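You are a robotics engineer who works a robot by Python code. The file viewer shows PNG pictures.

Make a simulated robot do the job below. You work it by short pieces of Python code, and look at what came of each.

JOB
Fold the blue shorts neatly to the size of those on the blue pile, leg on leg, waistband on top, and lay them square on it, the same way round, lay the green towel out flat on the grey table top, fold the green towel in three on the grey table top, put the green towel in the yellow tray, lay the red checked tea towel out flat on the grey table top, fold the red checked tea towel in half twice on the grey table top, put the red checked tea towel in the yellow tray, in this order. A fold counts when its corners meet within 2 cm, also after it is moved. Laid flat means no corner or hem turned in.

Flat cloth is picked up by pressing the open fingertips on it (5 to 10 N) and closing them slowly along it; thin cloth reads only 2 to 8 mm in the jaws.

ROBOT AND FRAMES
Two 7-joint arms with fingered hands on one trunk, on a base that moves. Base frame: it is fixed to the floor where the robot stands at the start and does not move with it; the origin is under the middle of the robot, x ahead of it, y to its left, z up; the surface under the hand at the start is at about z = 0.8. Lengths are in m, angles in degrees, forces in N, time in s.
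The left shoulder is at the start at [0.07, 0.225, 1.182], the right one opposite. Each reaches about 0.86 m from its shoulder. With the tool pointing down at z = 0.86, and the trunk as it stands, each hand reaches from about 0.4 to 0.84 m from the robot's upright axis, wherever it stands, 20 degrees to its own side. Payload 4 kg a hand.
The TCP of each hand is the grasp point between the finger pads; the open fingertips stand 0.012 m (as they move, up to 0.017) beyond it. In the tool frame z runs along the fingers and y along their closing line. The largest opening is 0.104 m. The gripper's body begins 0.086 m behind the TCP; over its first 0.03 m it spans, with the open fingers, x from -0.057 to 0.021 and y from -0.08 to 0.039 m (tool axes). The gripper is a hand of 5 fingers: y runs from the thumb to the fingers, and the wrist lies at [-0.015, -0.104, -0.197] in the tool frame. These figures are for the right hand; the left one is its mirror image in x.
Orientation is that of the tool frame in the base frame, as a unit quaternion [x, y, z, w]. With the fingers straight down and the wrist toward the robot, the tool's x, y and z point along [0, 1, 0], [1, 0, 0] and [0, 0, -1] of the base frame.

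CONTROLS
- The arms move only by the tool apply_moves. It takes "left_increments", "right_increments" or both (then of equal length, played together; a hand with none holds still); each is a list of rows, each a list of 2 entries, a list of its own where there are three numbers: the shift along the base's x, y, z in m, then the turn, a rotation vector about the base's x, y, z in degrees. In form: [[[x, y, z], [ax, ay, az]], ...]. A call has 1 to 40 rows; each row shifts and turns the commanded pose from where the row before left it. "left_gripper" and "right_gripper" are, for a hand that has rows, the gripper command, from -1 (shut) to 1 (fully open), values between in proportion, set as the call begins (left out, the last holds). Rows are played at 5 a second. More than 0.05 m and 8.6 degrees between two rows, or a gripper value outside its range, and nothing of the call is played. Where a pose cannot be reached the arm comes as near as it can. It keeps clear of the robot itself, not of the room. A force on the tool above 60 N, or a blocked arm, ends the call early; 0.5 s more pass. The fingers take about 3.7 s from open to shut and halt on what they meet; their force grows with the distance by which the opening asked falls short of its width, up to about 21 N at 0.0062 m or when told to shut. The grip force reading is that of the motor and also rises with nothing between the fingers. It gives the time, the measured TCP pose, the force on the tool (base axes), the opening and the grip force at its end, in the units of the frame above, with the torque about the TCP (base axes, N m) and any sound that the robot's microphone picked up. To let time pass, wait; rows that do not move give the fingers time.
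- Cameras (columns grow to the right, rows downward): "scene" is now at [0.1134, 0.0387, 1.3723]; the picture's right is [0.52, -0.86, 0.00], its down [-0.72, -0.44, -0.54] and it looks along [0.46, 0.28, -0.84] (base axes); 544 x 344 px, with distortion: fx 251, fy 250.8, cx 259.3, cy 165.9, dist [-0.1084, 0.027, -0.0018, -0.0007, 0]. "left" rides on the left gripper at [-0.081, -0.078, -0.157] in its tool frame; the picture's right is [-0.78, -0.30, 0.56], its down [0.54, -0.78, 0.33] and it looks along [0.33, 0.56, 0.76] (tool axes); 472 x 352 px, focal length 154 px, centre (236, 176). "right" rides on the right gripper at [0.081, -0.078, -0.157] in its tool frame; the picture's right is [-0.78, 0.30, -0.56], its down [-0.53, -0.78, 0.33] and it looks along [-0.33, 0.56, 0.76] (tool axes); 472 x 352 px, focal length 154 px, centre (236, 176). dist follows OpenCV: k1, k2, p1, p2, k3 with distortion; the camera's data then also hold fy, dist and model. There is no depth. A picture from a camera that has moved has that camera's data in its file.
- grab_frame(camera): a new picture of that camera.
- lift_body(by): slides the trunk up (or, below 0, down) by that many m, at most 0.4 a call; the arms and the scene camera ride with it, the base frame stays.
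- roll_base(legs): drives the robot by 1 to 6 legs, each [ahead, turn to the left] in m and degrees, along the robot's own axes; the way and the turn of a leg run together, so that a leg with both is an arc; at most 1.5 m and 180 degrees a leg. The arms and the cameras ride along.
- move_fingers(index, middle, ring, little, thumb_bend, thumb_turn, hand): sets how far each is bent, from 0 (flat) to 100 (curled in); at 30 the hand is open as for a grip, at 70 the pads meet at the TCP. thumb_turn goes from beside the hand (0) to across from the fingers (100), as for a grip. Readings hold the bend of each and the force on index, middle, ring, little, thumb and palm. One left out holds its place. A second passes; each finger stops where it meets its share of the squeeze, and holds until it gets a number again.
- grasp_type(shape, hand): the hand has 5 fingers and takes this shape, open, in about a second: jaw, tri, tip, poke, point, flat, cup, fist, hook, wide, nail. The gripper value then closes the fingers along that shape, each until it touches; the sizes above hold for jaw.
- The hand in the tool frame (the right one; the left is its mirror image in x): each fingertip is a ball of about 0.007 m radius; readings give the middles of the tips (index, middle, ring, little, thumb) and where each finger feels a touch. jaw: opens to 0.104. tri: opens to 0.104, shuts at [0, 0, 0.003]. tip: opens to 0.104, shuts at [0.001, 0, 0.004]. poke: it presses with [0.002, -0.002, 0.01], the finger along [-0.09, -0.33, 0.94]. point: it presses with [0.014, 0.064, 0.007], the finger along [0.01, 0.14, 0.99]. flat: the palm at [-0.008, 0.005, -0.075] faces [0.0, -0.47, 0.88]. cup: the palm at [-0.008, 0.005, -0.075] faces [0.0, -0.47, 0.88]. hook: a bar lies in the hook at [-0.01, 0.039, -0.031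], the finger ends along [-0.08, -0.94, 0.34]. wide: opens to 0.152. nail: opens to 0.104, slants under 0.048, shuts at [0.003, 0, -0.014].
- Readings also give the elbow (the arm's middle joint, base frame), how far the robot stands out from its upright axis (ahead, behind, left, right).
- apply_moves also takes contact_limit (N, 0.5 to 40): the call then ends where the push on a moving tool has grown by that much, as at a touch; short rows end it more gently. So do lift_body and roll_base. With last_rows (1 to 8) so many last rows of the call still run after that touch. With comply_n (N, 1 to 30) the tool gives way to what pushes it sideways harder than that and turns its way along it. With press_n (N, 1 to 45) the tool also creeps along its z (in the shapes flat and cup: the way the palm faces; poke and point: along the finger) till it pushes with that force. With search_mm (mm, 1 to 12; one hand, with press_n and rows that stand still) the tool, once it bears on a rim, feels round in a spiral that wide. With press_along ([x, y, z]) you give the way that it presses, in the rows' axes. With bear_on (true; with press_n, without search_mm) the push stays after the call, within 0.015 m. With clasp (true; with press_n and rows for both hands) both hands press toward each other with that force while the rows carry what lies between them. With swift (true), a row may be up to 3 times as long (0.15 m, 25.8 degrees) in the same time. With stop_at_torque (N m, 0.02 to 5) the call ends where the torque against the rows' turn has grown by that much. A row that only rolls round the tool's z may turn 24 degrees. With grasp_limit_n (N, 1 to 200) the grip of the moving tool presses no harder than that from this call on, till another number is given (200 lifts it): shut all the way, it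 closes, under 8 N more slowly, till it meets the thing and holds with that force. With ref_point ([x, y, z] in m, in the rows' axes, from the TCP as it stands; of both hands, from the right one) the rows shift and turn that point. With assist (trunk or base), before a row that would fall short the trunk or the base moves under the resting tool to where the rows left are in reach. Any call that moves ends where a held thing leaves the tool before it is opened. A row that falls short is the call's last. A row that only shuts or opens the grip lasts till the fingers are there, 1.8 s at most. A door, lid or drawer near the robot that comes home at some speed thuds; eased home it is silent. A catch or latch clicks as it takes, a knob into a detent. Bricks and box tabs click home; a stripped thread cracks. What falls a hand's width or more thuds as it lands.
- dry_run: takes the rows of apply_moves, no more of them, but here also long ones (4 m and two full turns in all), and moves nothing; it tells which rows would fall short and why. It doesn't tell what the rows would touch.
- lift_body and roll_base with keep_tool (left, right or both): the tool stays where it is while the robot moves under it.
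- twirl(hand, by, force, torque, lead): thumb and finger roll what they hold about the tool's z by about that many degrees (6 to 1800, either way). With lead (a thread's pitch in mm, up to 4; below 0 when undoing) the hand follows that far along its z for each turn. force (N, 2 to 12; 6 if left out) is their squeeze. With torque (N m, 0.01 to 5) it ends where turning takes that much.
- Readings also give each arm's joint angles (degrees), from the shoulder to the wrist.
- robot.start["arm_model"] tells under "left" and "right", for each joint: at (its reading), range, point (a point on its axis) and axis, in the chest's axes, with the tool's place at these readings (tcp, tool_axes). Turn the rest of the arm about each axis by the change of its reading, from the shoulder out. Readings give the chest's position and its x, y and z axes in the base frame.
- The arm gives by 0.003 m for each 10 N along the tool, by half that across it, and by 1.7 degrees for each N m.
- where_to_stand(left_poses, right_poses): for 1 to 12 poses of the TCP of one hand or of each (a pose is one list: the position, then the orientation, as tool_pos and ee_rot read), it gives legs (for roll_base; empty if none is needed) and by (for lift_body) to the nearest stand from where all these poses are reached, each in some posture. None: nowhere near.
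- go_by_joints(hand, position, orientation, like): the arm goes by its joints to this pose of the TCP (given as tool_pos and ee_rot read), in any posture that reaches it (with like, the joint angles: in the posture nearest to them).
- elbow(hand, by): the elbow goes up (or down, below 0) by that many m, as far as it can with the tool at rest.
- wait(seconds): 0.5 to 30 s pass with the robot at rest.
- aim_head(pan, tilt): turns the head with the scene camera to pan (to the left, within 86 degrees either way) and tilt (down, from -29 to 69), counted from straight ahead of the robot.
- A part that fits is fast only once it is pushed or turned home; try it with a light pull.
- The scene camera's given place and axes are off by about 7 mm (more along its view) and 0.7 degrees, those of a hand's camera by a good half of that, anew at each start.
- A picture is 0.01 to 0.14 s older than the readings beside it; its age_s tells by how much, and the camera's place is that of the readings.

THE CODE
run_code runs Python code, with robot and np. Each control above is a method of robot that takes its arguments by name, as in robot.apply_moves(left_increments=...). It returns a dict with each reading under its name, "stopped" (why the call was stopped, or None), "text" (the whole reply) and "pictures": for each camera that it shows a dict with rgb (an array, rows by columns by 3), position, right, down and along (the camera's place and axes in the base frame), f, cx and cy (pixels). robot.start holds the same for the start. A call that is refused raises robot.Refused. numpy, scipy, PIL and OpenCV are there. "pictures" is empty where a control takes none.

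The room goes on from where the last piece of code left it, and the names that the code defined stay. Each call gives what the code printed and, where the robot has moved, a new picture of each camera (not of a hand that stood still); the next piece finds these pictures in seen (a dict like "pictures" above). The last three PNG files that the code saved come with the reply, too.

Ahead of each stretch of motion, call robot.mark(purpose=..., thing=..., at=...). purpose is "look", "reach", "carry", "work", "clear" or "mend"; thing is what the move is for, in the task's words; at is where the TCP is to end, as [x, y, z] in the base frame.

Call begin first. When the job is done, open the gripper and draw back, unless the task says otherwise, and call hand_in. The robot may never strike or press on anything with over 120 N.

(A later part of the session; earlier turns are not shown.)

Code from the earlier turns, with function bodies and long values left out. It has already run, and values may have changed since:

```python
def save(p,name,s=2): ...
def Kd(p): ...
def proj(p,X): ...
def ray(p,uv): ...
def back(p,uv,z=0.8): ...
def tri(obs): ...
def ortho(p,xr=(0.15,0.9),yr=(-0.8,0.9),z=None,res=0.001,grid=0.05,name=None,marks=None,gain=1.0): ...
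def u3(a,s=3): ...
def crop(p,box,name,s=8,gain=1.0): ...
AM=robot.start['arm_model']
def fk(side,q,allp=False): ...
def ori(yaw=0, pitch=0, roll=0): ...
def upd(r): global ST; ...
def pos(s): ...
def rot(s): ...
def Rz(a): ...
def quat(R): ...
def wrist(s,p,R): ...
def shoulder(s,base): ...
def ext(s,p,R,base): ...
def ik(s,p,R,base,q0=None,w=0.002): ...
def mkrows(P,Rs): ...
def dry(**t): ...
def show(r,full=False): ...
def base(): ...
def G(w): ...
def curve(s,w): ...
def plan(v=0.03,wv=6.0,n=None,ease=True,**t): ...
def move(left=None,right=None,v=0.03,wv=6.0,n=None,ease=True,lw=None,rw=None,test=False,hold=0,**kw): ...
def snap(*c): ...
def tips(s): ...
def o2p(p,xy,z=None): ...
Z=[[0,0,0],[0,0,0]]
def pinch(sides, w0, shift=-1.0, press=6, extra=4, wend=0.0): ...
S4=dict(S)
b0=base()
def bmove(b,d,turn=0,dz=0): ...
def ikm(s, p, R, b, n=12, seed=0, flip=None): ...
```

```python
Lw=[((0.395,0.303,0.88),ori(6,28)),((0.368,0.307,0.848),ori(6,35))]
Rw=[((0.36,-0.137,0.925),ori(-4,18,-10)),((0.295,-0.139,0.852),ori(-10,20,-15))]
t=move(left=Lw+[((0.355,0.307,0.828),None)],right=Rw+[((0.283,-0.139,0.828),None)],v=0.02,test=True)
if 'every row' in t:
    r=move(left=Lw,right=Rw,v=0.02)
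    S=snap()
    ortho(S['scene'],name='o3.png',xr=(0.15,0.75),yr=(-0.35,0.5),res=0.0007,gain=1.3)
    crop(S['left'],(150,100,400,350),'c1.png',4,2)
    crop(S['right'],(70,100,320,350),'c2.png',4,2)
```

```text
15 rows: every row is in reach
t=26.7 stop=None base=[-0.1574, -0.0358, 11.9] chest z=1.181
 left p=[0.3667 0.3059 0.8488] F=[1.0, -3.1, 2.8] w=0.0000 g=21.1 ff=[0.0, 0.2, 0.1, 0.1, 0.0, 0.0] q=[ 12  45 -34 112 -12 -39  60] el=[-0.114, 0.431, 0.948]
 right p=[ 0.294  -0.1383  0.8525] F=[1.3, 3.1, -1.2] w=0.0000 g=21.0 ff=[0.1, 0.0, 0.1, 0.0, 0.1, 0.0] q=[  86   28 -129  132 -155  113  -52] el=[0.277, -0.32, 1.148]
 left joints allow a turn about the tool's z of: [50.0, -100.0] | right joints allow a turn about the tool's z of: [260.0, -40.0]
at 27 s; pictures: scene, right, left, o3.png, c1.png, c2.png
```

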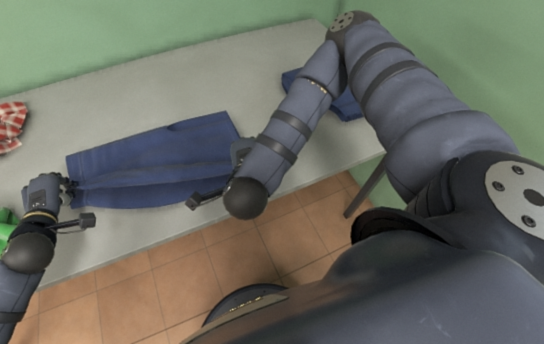

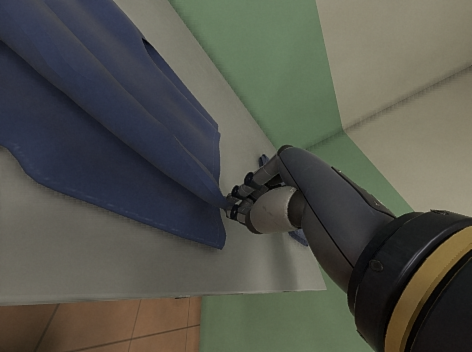

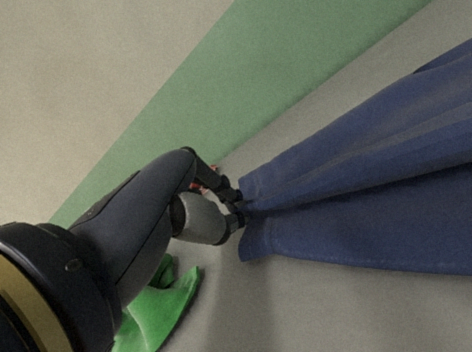

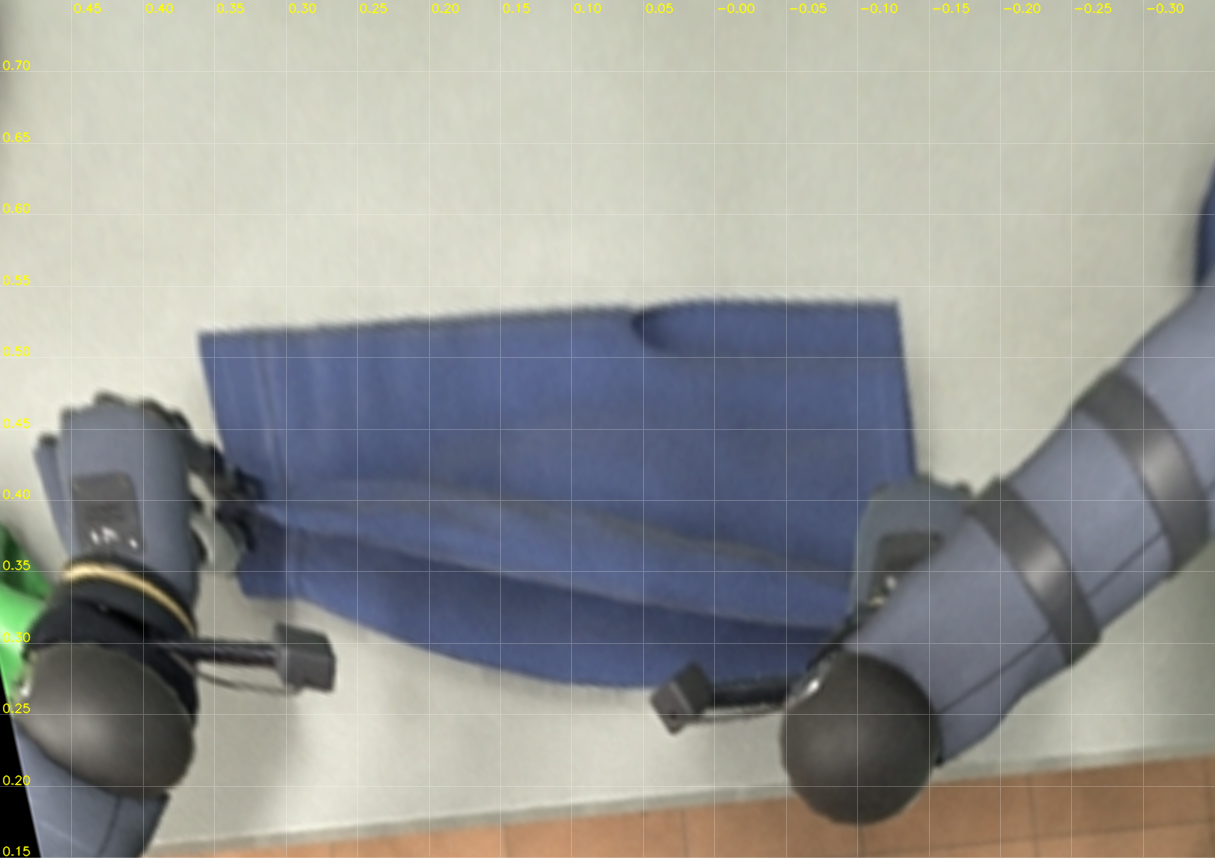

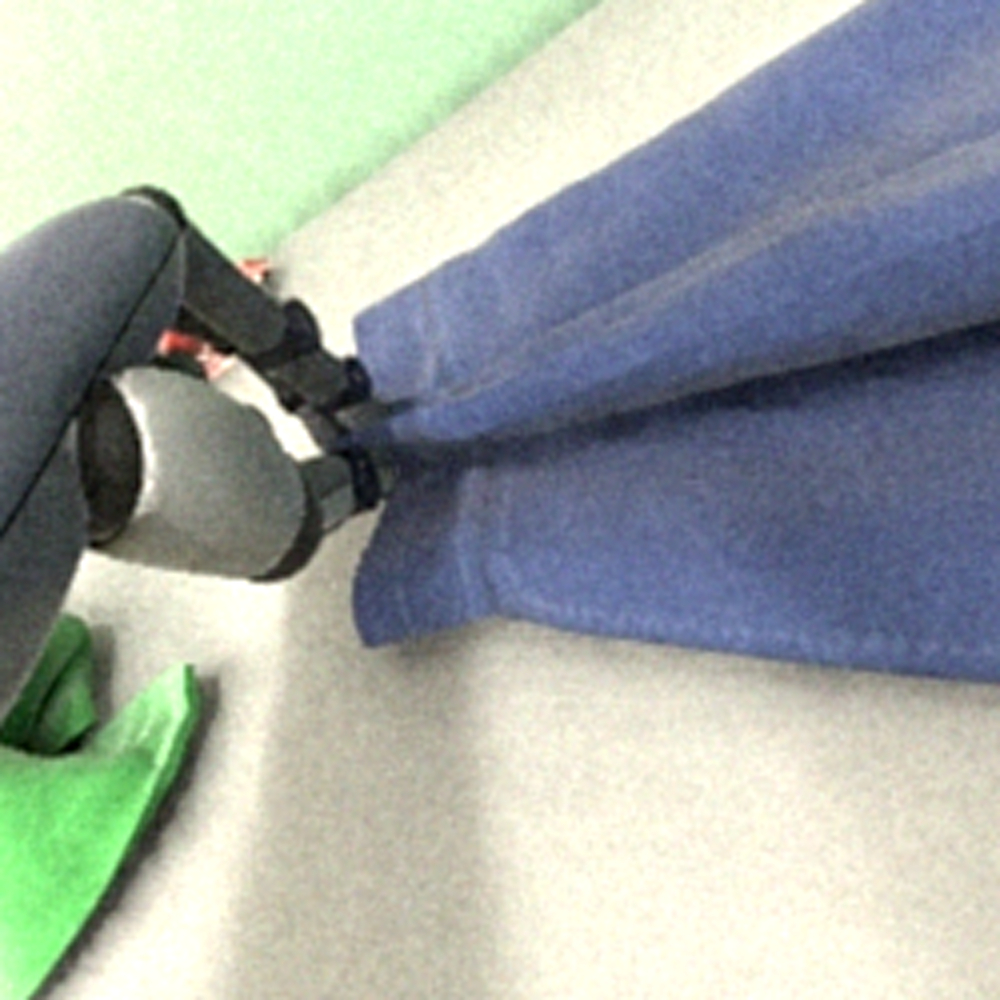

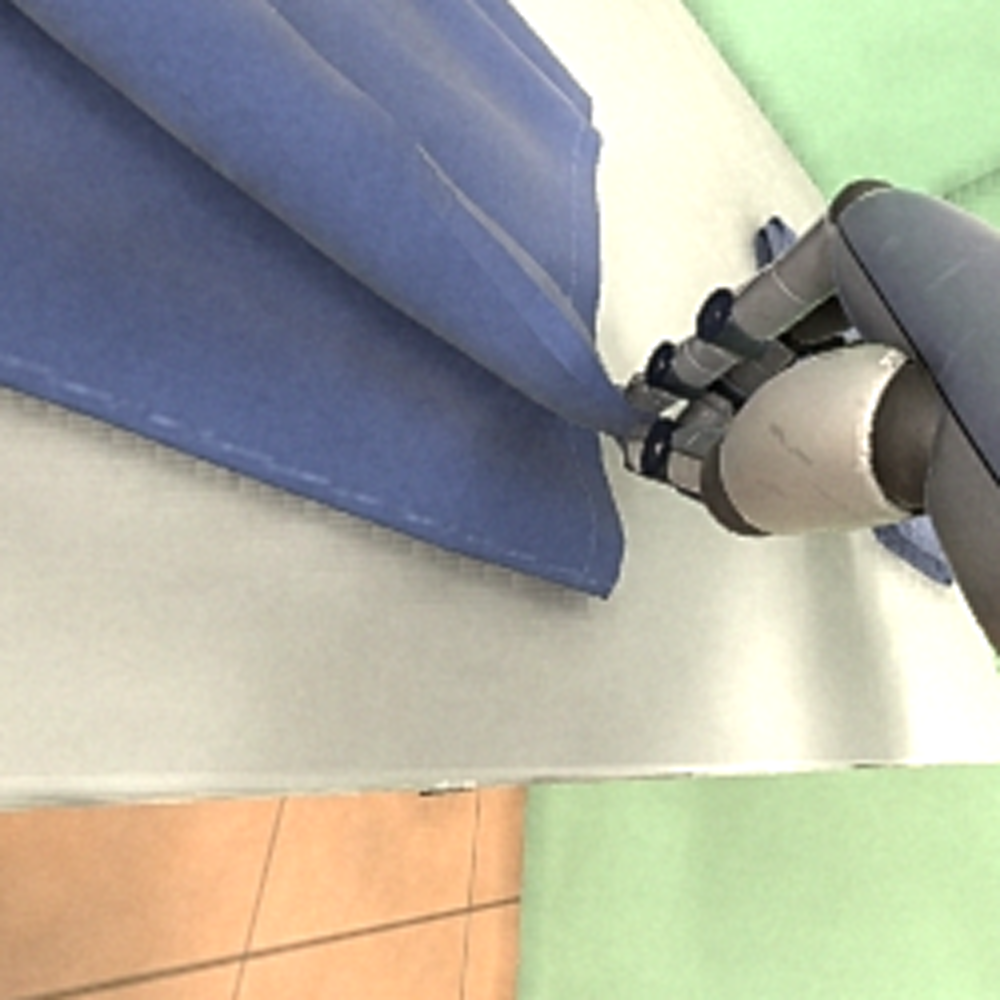

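```python
S5=dict(S)
crop(S['scene'],(55,100,255,220),'c1.png',8,2)
crop(S['right'],(110,10,250,200),'c2.png',6,2)
crop(S['left'],(220,10,472,290),'c3.png',5,2)
```

```text
at 27 s; pictures: c1.png, c2.png, c3.png
```

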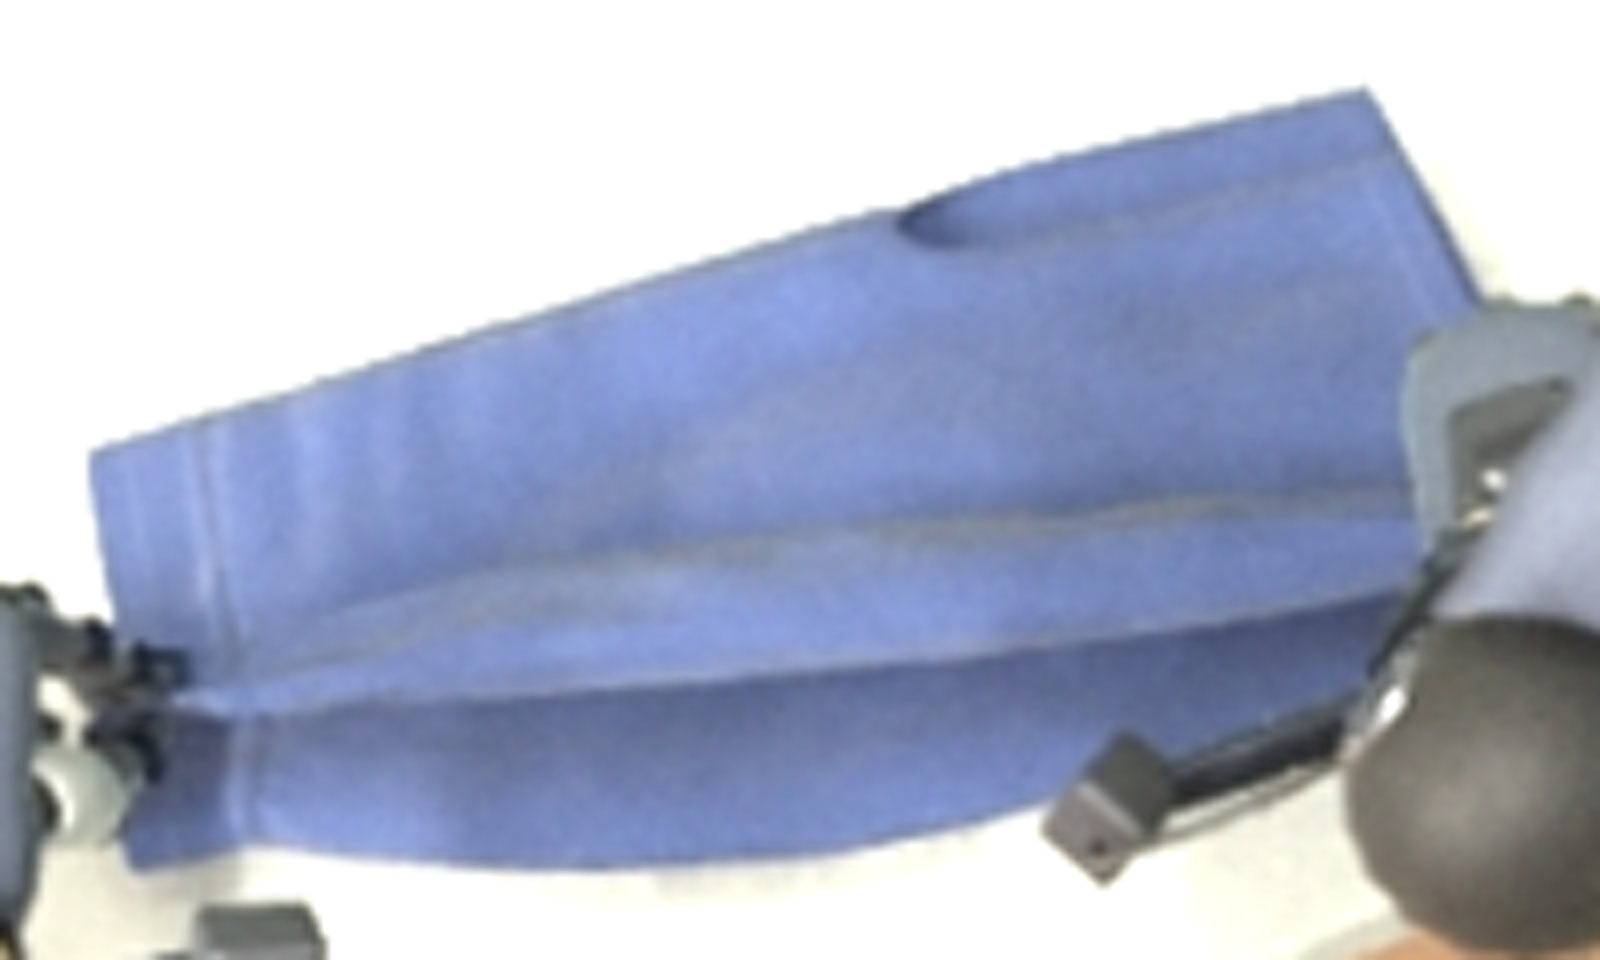

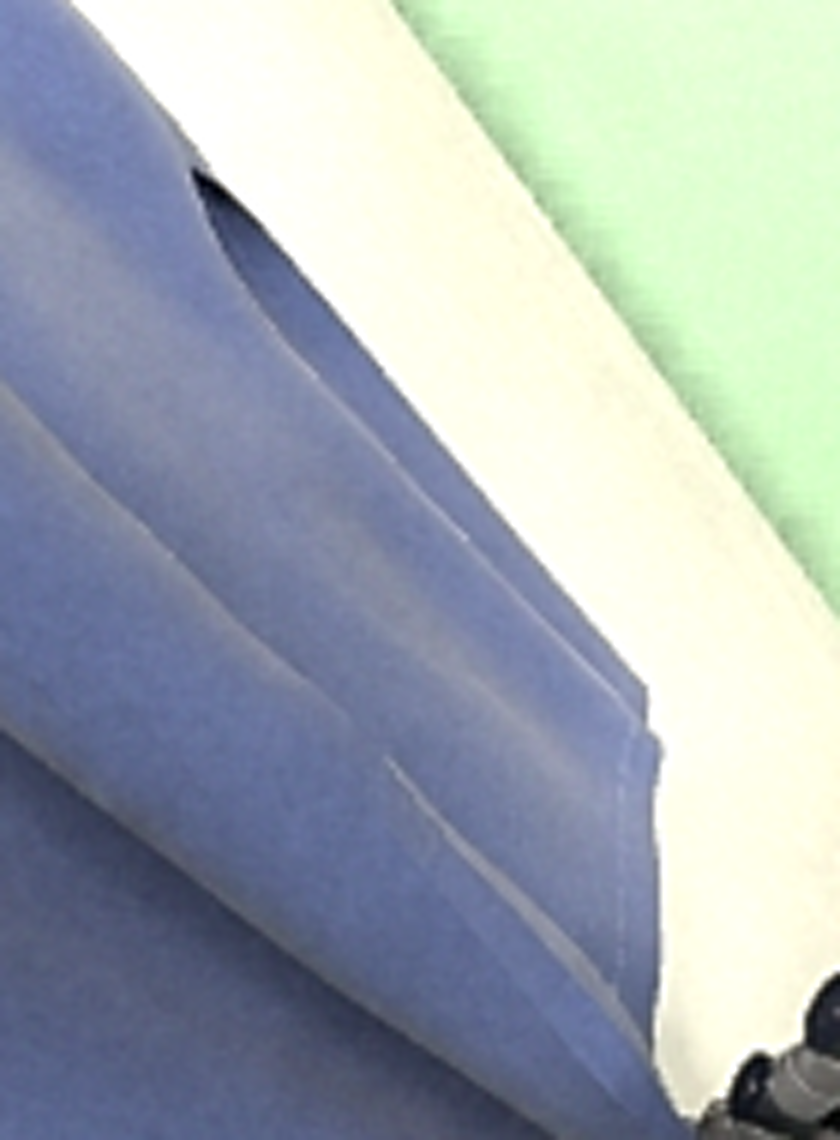

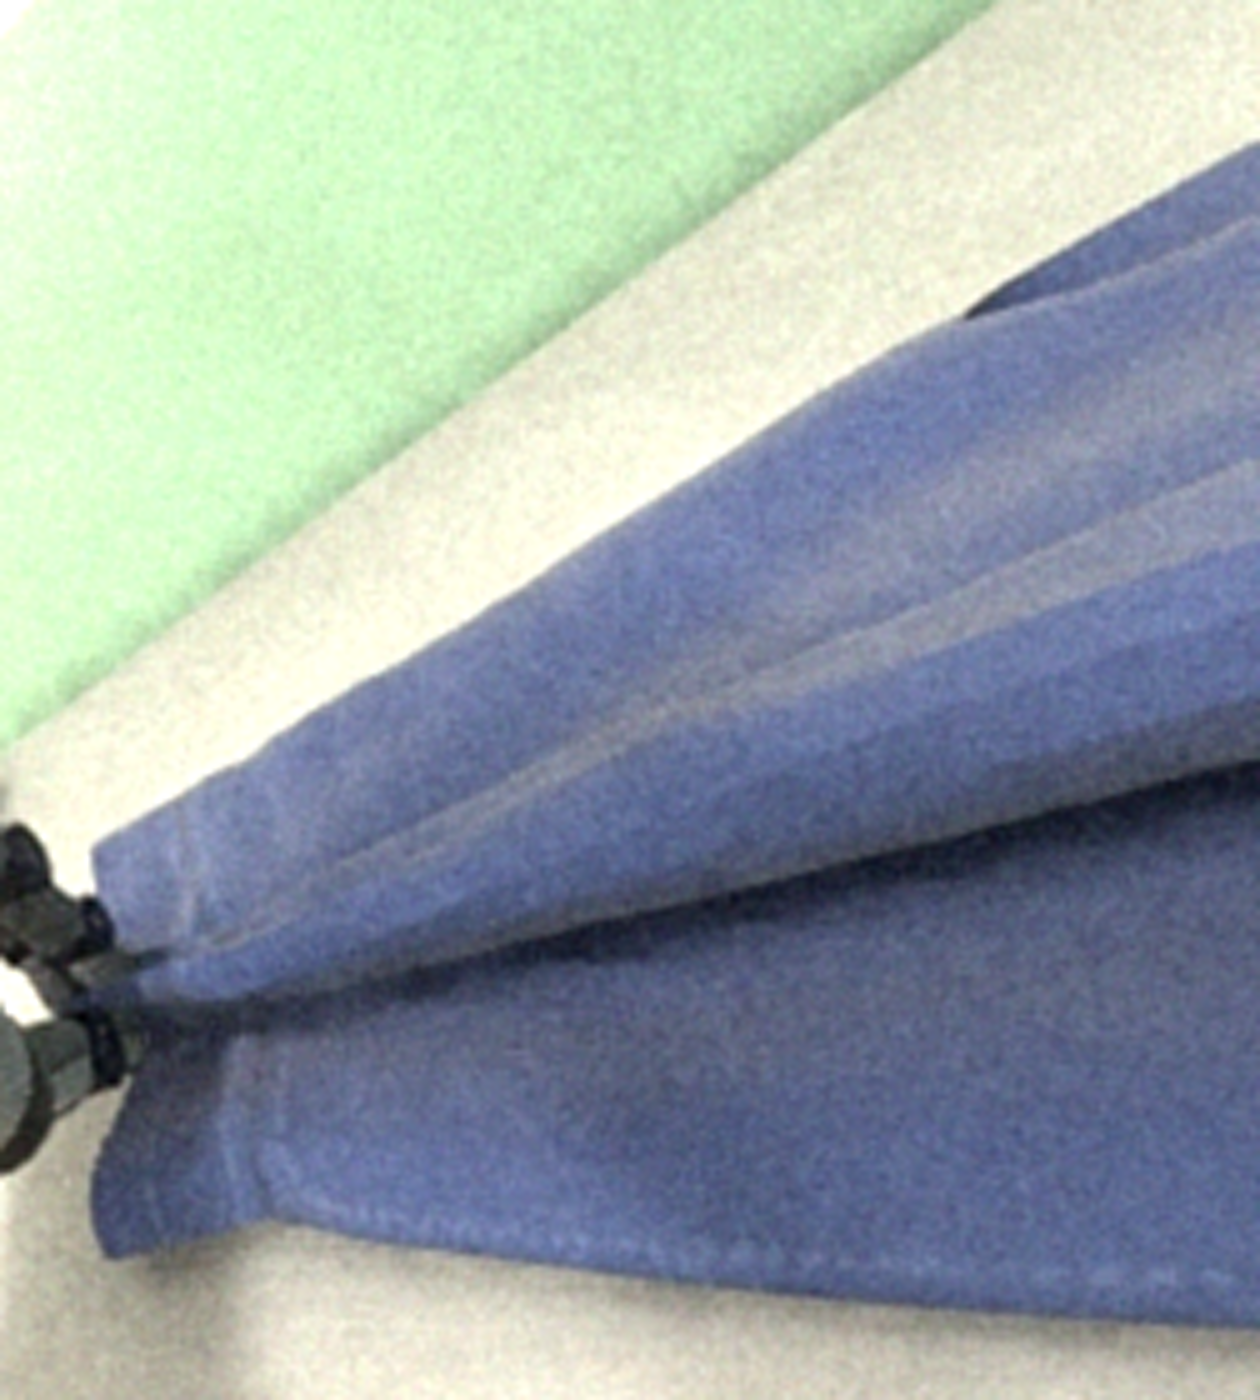

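```python
def cu(box,s,a): return np.array(box[:2])+(np.array(a,float)+0.5)/s-0.5
a=(55,100);b=(110,10);c=(220,10)
print('low inner',tri([(S5['scene'],cu(a,8,(1367,87))),(S5['right'],cu(b,6,(648,688)))]))
print('top inner',tri([(S5['scene'],cu(a,8,(1400,148))),(S5['right'],cu(b,6,(662,740)))]))
print('crotch',tri([(S5['scene'],cu(a,8,(897,225))),(S5['right'],cu(b,6,(191,170))),(S5['left'],cu(c,5,(962,318)))]))
print('waist fold',tri([(S5['scene'],cu(a,8,(90,452))),(S5['left'],cu(c,5,(93,850)))]))
print('waist near',tri([(S5['scene'],cu(a,8,(133,870))),(S5['left'],cu(c,5,(106,1257)))]))
print('hem near',back(S5['right'],cu((70,100),4,(610,598)),0.808), back(S4['scene'],u3((792,542)),0.808))
print(tips('left'),tips('right'))
```

```text
low inner (array([ 0.539 , -0.1299,  0.808 ]), [np.float64(0.002612571513201808), np.float64(0.002612571513201924)])
top inner (array([ 0.4945, -0.1328,  0.8165]), [np.float64(0.0026764384700493334), np.float64(0.002676438470049288)])
crotch (array([0.5055, 0.0538, 0.8234]), [np.float64(0.005351949630331086), np.float64(0.0025554832145724678), np.float64(0.004351445091307911)])
waist fold (array([0.5052, 0.3527, 0.8214]), [np.float64(0.00011055027656437737), np.float64(0.00011055027656419607)])
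waist near (array([0.3569, 0.3584, 0.771 ]), [np.float64(0.0042487397154169675), np.float64(0.004248739715416831)])
hem near [[ 0.2586 -0.1689  0.808 ]] [[ 0.2637 -0.1606  0.808 ]]
[[0.3716 0.2998 0.8466]
 [0.3717 0.3145 0.847 ]
 [0.3643 0.3329 0.8474]
 [0.3577 0.3479 0.8602]
 [0.3586 0.3051 0.8395]] [[ 0.3016 -0.1327  0.8476]
 [ 0.2969 -0.1511  0.8533]
 [ 0.2898 -0.1645  0.8585]
 [ 0.2853 -0.1742  0.875 ]
 [ 0.2869 -0.1376  0.8457]]
at 27 s; pictures: none, as the robot has not moved
```

```python
robot.mark(purpose='mend',thing='blue shorts',at=[0.36,-0.133,0.87])
Lw=[((0.43,0.312,0.90),ori(6,30)),((0.515,0.321,0.932),ori(6,22)),((0.455,0.315,0.90),ori(6,28)),((0.41,0.311,0.86),ori(6,35))]
Rw=[((0.42,-0.127,0.98),ori(-4,18,-10)),((0.575,-0.108,1.035),ori(2,15,-3)),((0.47,-0.12,0.975),ori(-2,18,-8)),((0.375,-0.131,0.885),ori(-6,22,-13))]
t=move(left=Lw,right=Rw,v=0.028,test=True)
if 'every row' in t:
    r=move(left=Lw,right=Rw,v=0.028)
    S=snap()
    ortho(S['scene'],name='o3.png',xr=(0.15,0.75),yr=(-0.35,0.5),res=0.0007,gain=1.3)
    crop(S['left'],(150,10,472,300),'c1.png',4,2)
    crop(S['right'],(40,10,320,350),'c2.png',3,2)
```

```text
24 rows: every row is in reach
t=32.2 stop=None base=[-0.1574, -0.0358, 11.9] chest z=1.181
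 left p=[0.41   0.3111 0.8595] F=[0.7, -0.8, -0.1] w=0.0000 g=20.7 ff=[0.0, 0.0, 0.0, 0.0, 0.0, 0.0] q=[ 21  42 -37 105  -7 -39  56] el=[-0.075, 0.425, 0.948]
 right p=[ 0.3749 -0.1317  0.8848] F=[0.2, 2.6, -1.9] w=0.0000 g=21.4 ff=[0.1, 0.1, 0.1, 0.0, 0.0, 0.0] q=[  96   33 -130  126 -156   97  -61] el=[0.27, -0.348, 1.198]
 left joints allow a turn about the tool's z of: [310.0, -120.0] | right joints allow a turn about the tool's z of: [280.0, -80.0]
at 32 s; pictures: scene, right, left, o3.png, c1.png, c2.png
```

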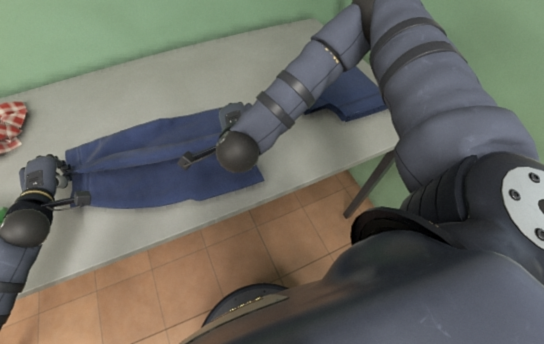

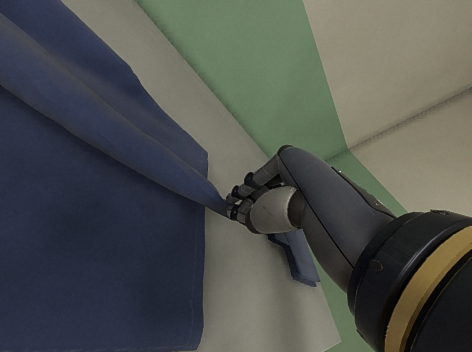

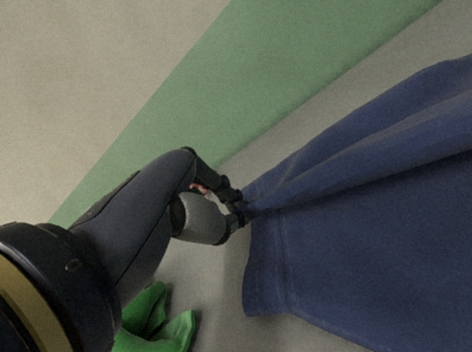

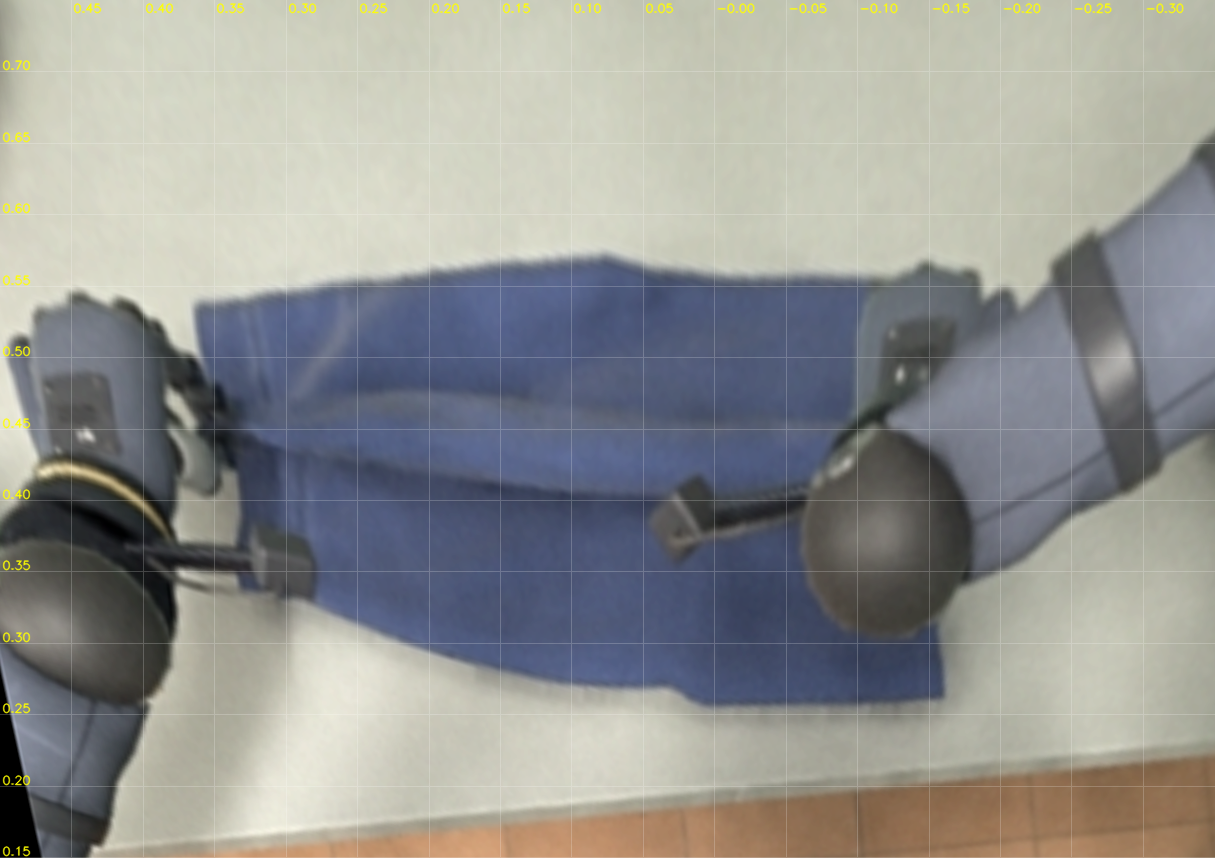

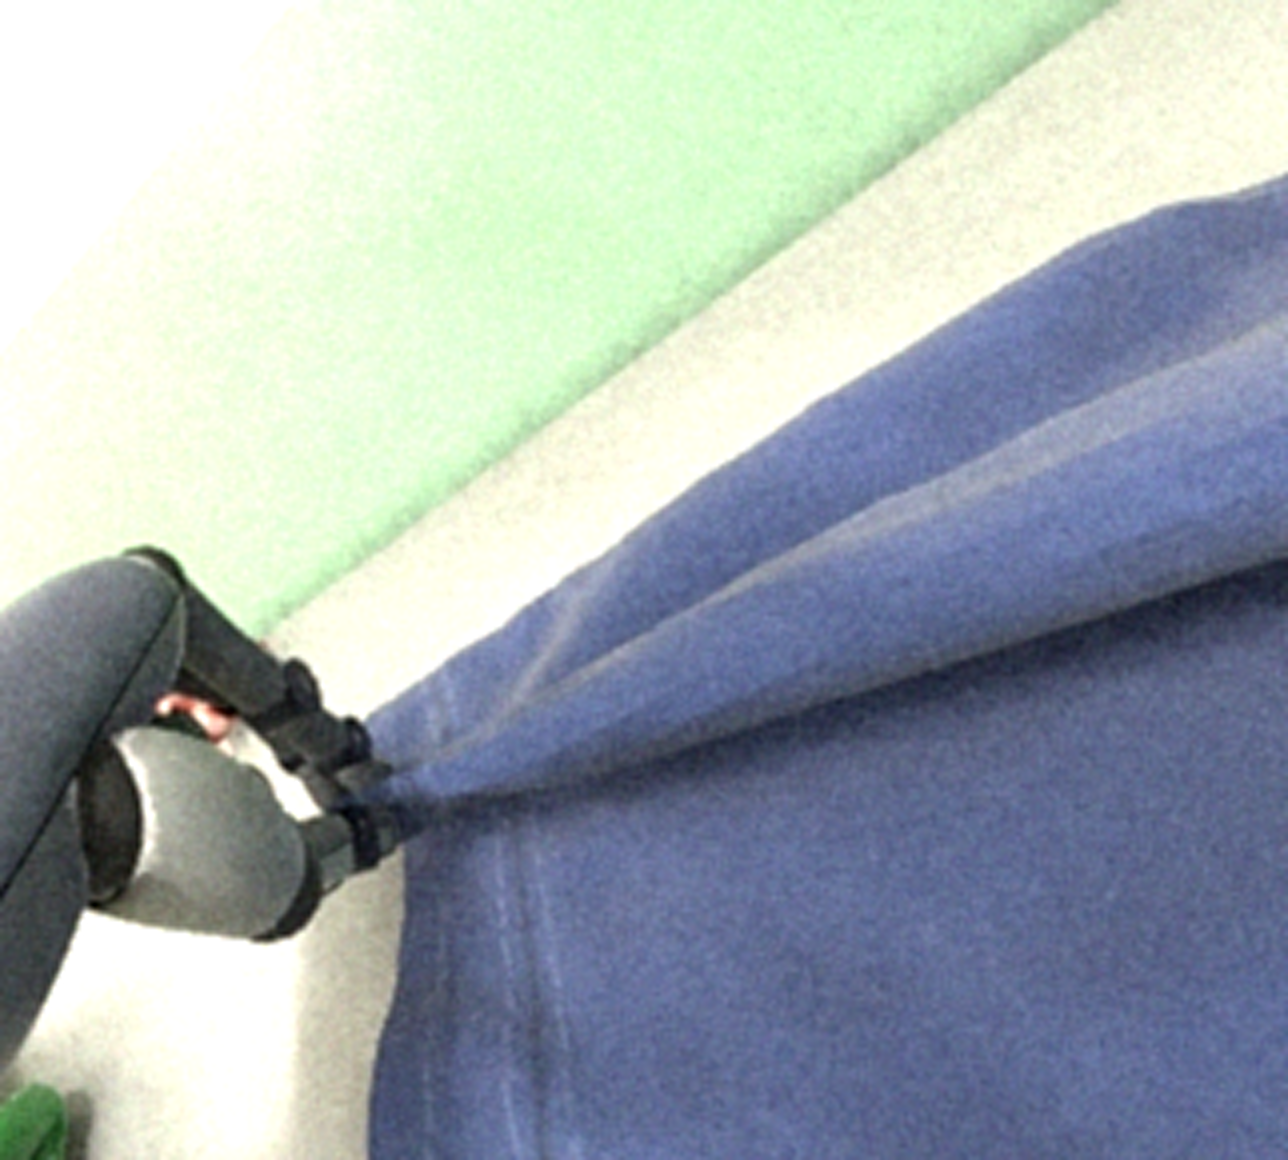

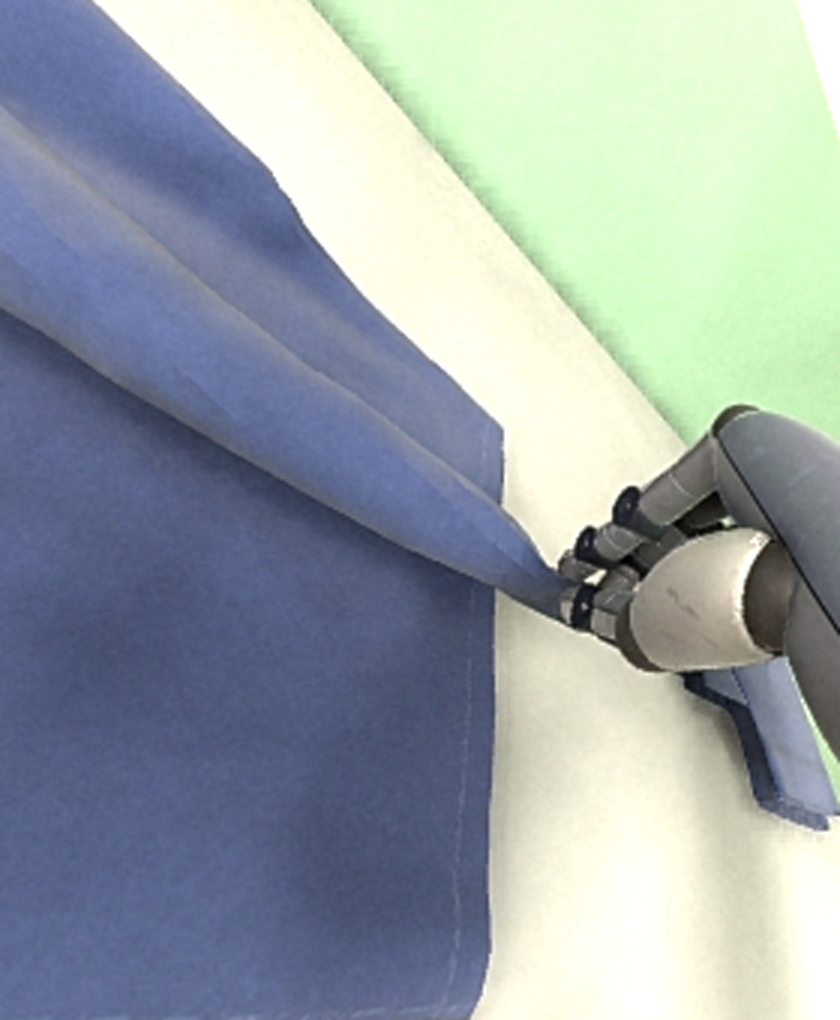

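```python
robot.mark(purpose='work',thing='blue shorts',at=[0.339,-0.136,0.85])
r=move(left=[((0.387,0.308,0.847),ori(6,38))],right=[((0.339,-0.136,0.851),ori(-8,24,-15))],v=0.015)
robot.mark(purpose='clear',thing='blue shorts',at=[0.28,-0.14,0.93])
r=show(robot.apply_moves(left_increments=[Z]*4,right_increments=[Z]*4,left_gripper=G(0.03),right_gripper=G(0.03)))
S6=snap()
crop(S6['left'],(150,10,472,300),'c1.png',3,2)
crop(S6['right'],(40,10,320,350),'c2.png',3,2)
```

```text
t=34.1 stop=None base=[-0.1574, -0.0358, 11.9] chest z=1.181
 left p=[0.3875 0.3079 0.8477] F=[0.0, -0.6, 0.2] w=0.0000 g=21.0 ff=[0.0, 0.1, 0.0, 0.0, 0.2, 0.0] q=[ 13  41 -34 107 -17 -35  62] el=[-0.105, 0.418, 0.936]
 right p=[ 0.3395 -0.136   0.8515] F=[0.3, 2.7, -1.7] w=0.0000 g=20.7 ff=[0.1, 0.0, 0.1, 0.0, 0.0, 0.0] q=[  89   29 -132  127 -160  106  -55] el=[0.278, -0.324, 1.164]
 left joints allow a turn about the tool's z of: [310.0, -90.0] | right joints allow a turn about the tool's z of: [270.0, -20.0]
t=35.9 stop=None base=[-0.1574, -0.0358, 11.9] chest z=1.181
 left p=[0.3873 0.3083 0.8476] F=[-0.3, 0.8, -0.2] w=0.0307 g=0.0 ff=[0.0, 0.0, 0.0, 0.1, 0.1, 0.0] q=[ 13  41 -34 107 -17 -35  62] el=[-0.105, 0.418, 0.936]
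 right p=[ 0.3397 -0.136   0.8513] F=[0.1, 1.5, -1.0] w=0.0312 g=0.0 ff=[0.0, 0.0, 0.0, 0.1, 0.1, 0.0] q=[  89   28 -133  127 -160  106  -55] el=[0.278, -0.322, 1.163]
 left joints allow a turn about the tool's z of: [310.0, -90.0] | right joints allow a turn about the tool's z of: [270.0, -20.0]
at 36 s; pictures: scene, right, left, c1.png, c2.png
```

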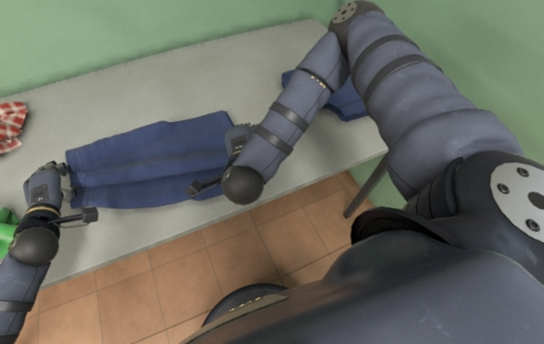

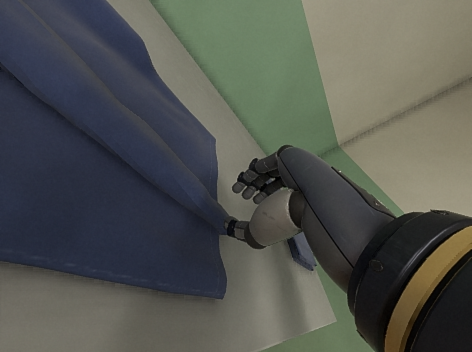

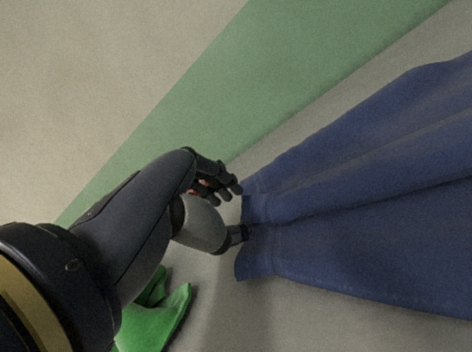

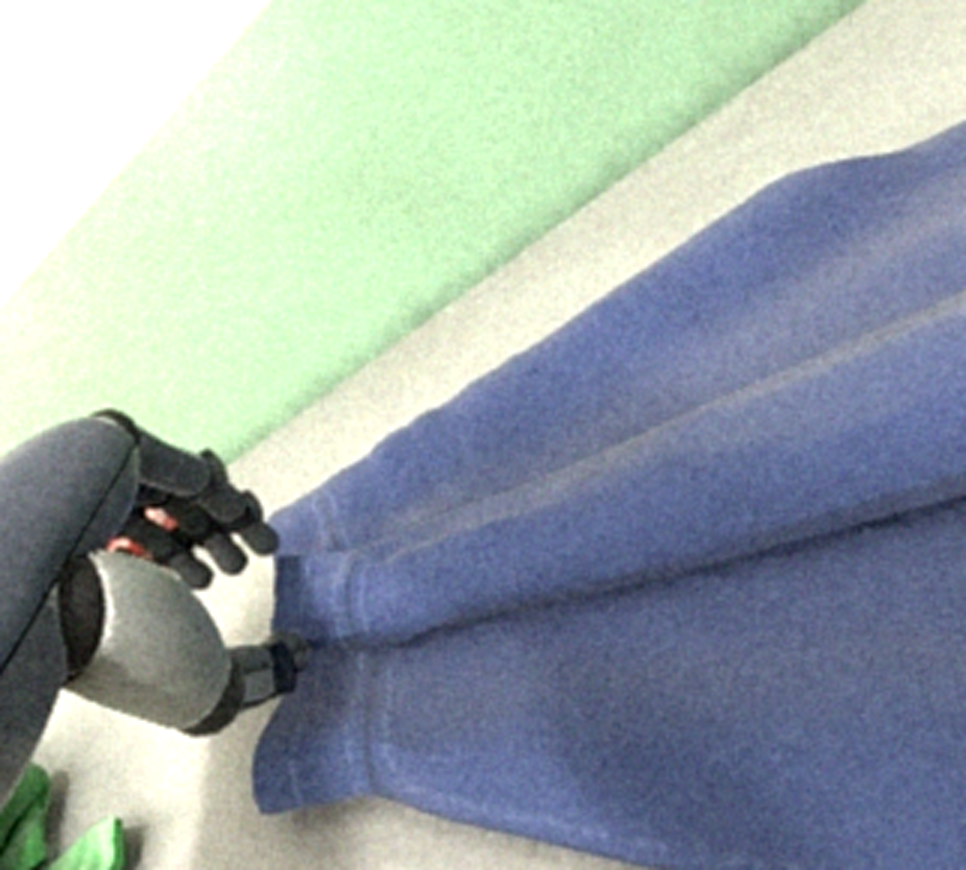

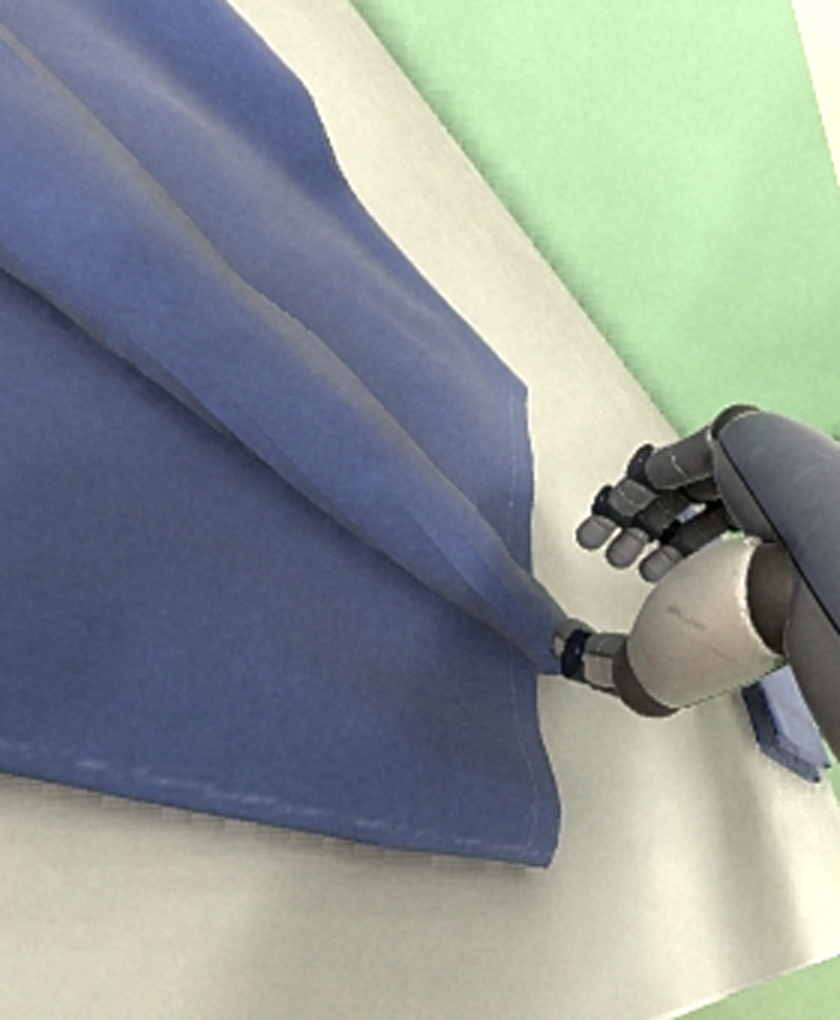

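```python
Lw=[((0.35,0.302,0.841),ori(6,22)),((0.305,0.298,0.848),ori(6,18)),((0.29,0.30,0.91),ori(6,10))]
Rw=[((0.305,-0.134,0.846),ori(-10,17,-15)),((0.272,-0.138,0.853),ori(-12,12,-15)),((0.285,-0.16,0.92),ori(-12,0,-15))]
t=move(left=Lw,right=Rw,v=0.015,wv=4,test=True)
if 'every row' in t:
    r=move(left=Lw,right=Rw,v=0.015,wv=4)
    S=snap()
    ortho(S['scene'],name='o3.png',xr=(0.15,0.75),yr=(-0.35,0.5),res=0.0007,gain=1.3)
    crop(S['left'],(150,10,472,300),'c1.png',3,2)
    crop(S['right'],(0,10,320,350),'c2.png',3,2)
```

```text
14 rows: every row is in reach
t=39.2 stop=None base=[-0.1574, -0.0359, 11.9] chest z=1.183
 left p=[0.2895 0.3009 0.9096] F=[0.7, -0.6, 0.4] w=0.0307 g=0.1 ff=[0.0, 0.0, 0.0, 0.0, 0.1, 0.0] q=[ 28  58 -37 128  30 -70  49] el=[-0.091, 0.485, 1.024]
 right p=[ 0.2846 -0.1598  0.9199] F=[0.2, 0.7, -0.8] w=0.0312 g=0.1 ff=[0.0, 0.0, 0.0, 0.0, 0.1, 0.1] q=[ 103   40 -120  136 -124   98  -63] el=[0.253, -0.382, 1.234]
 left joints allow a turn about the tool's z of: [220.0, -50.0] | right joints allow a turn about the tool's z of: [270.0, -80.0]
at 39 s; pictures: scene, right, left, o3.png, c1.png, c2.png
```

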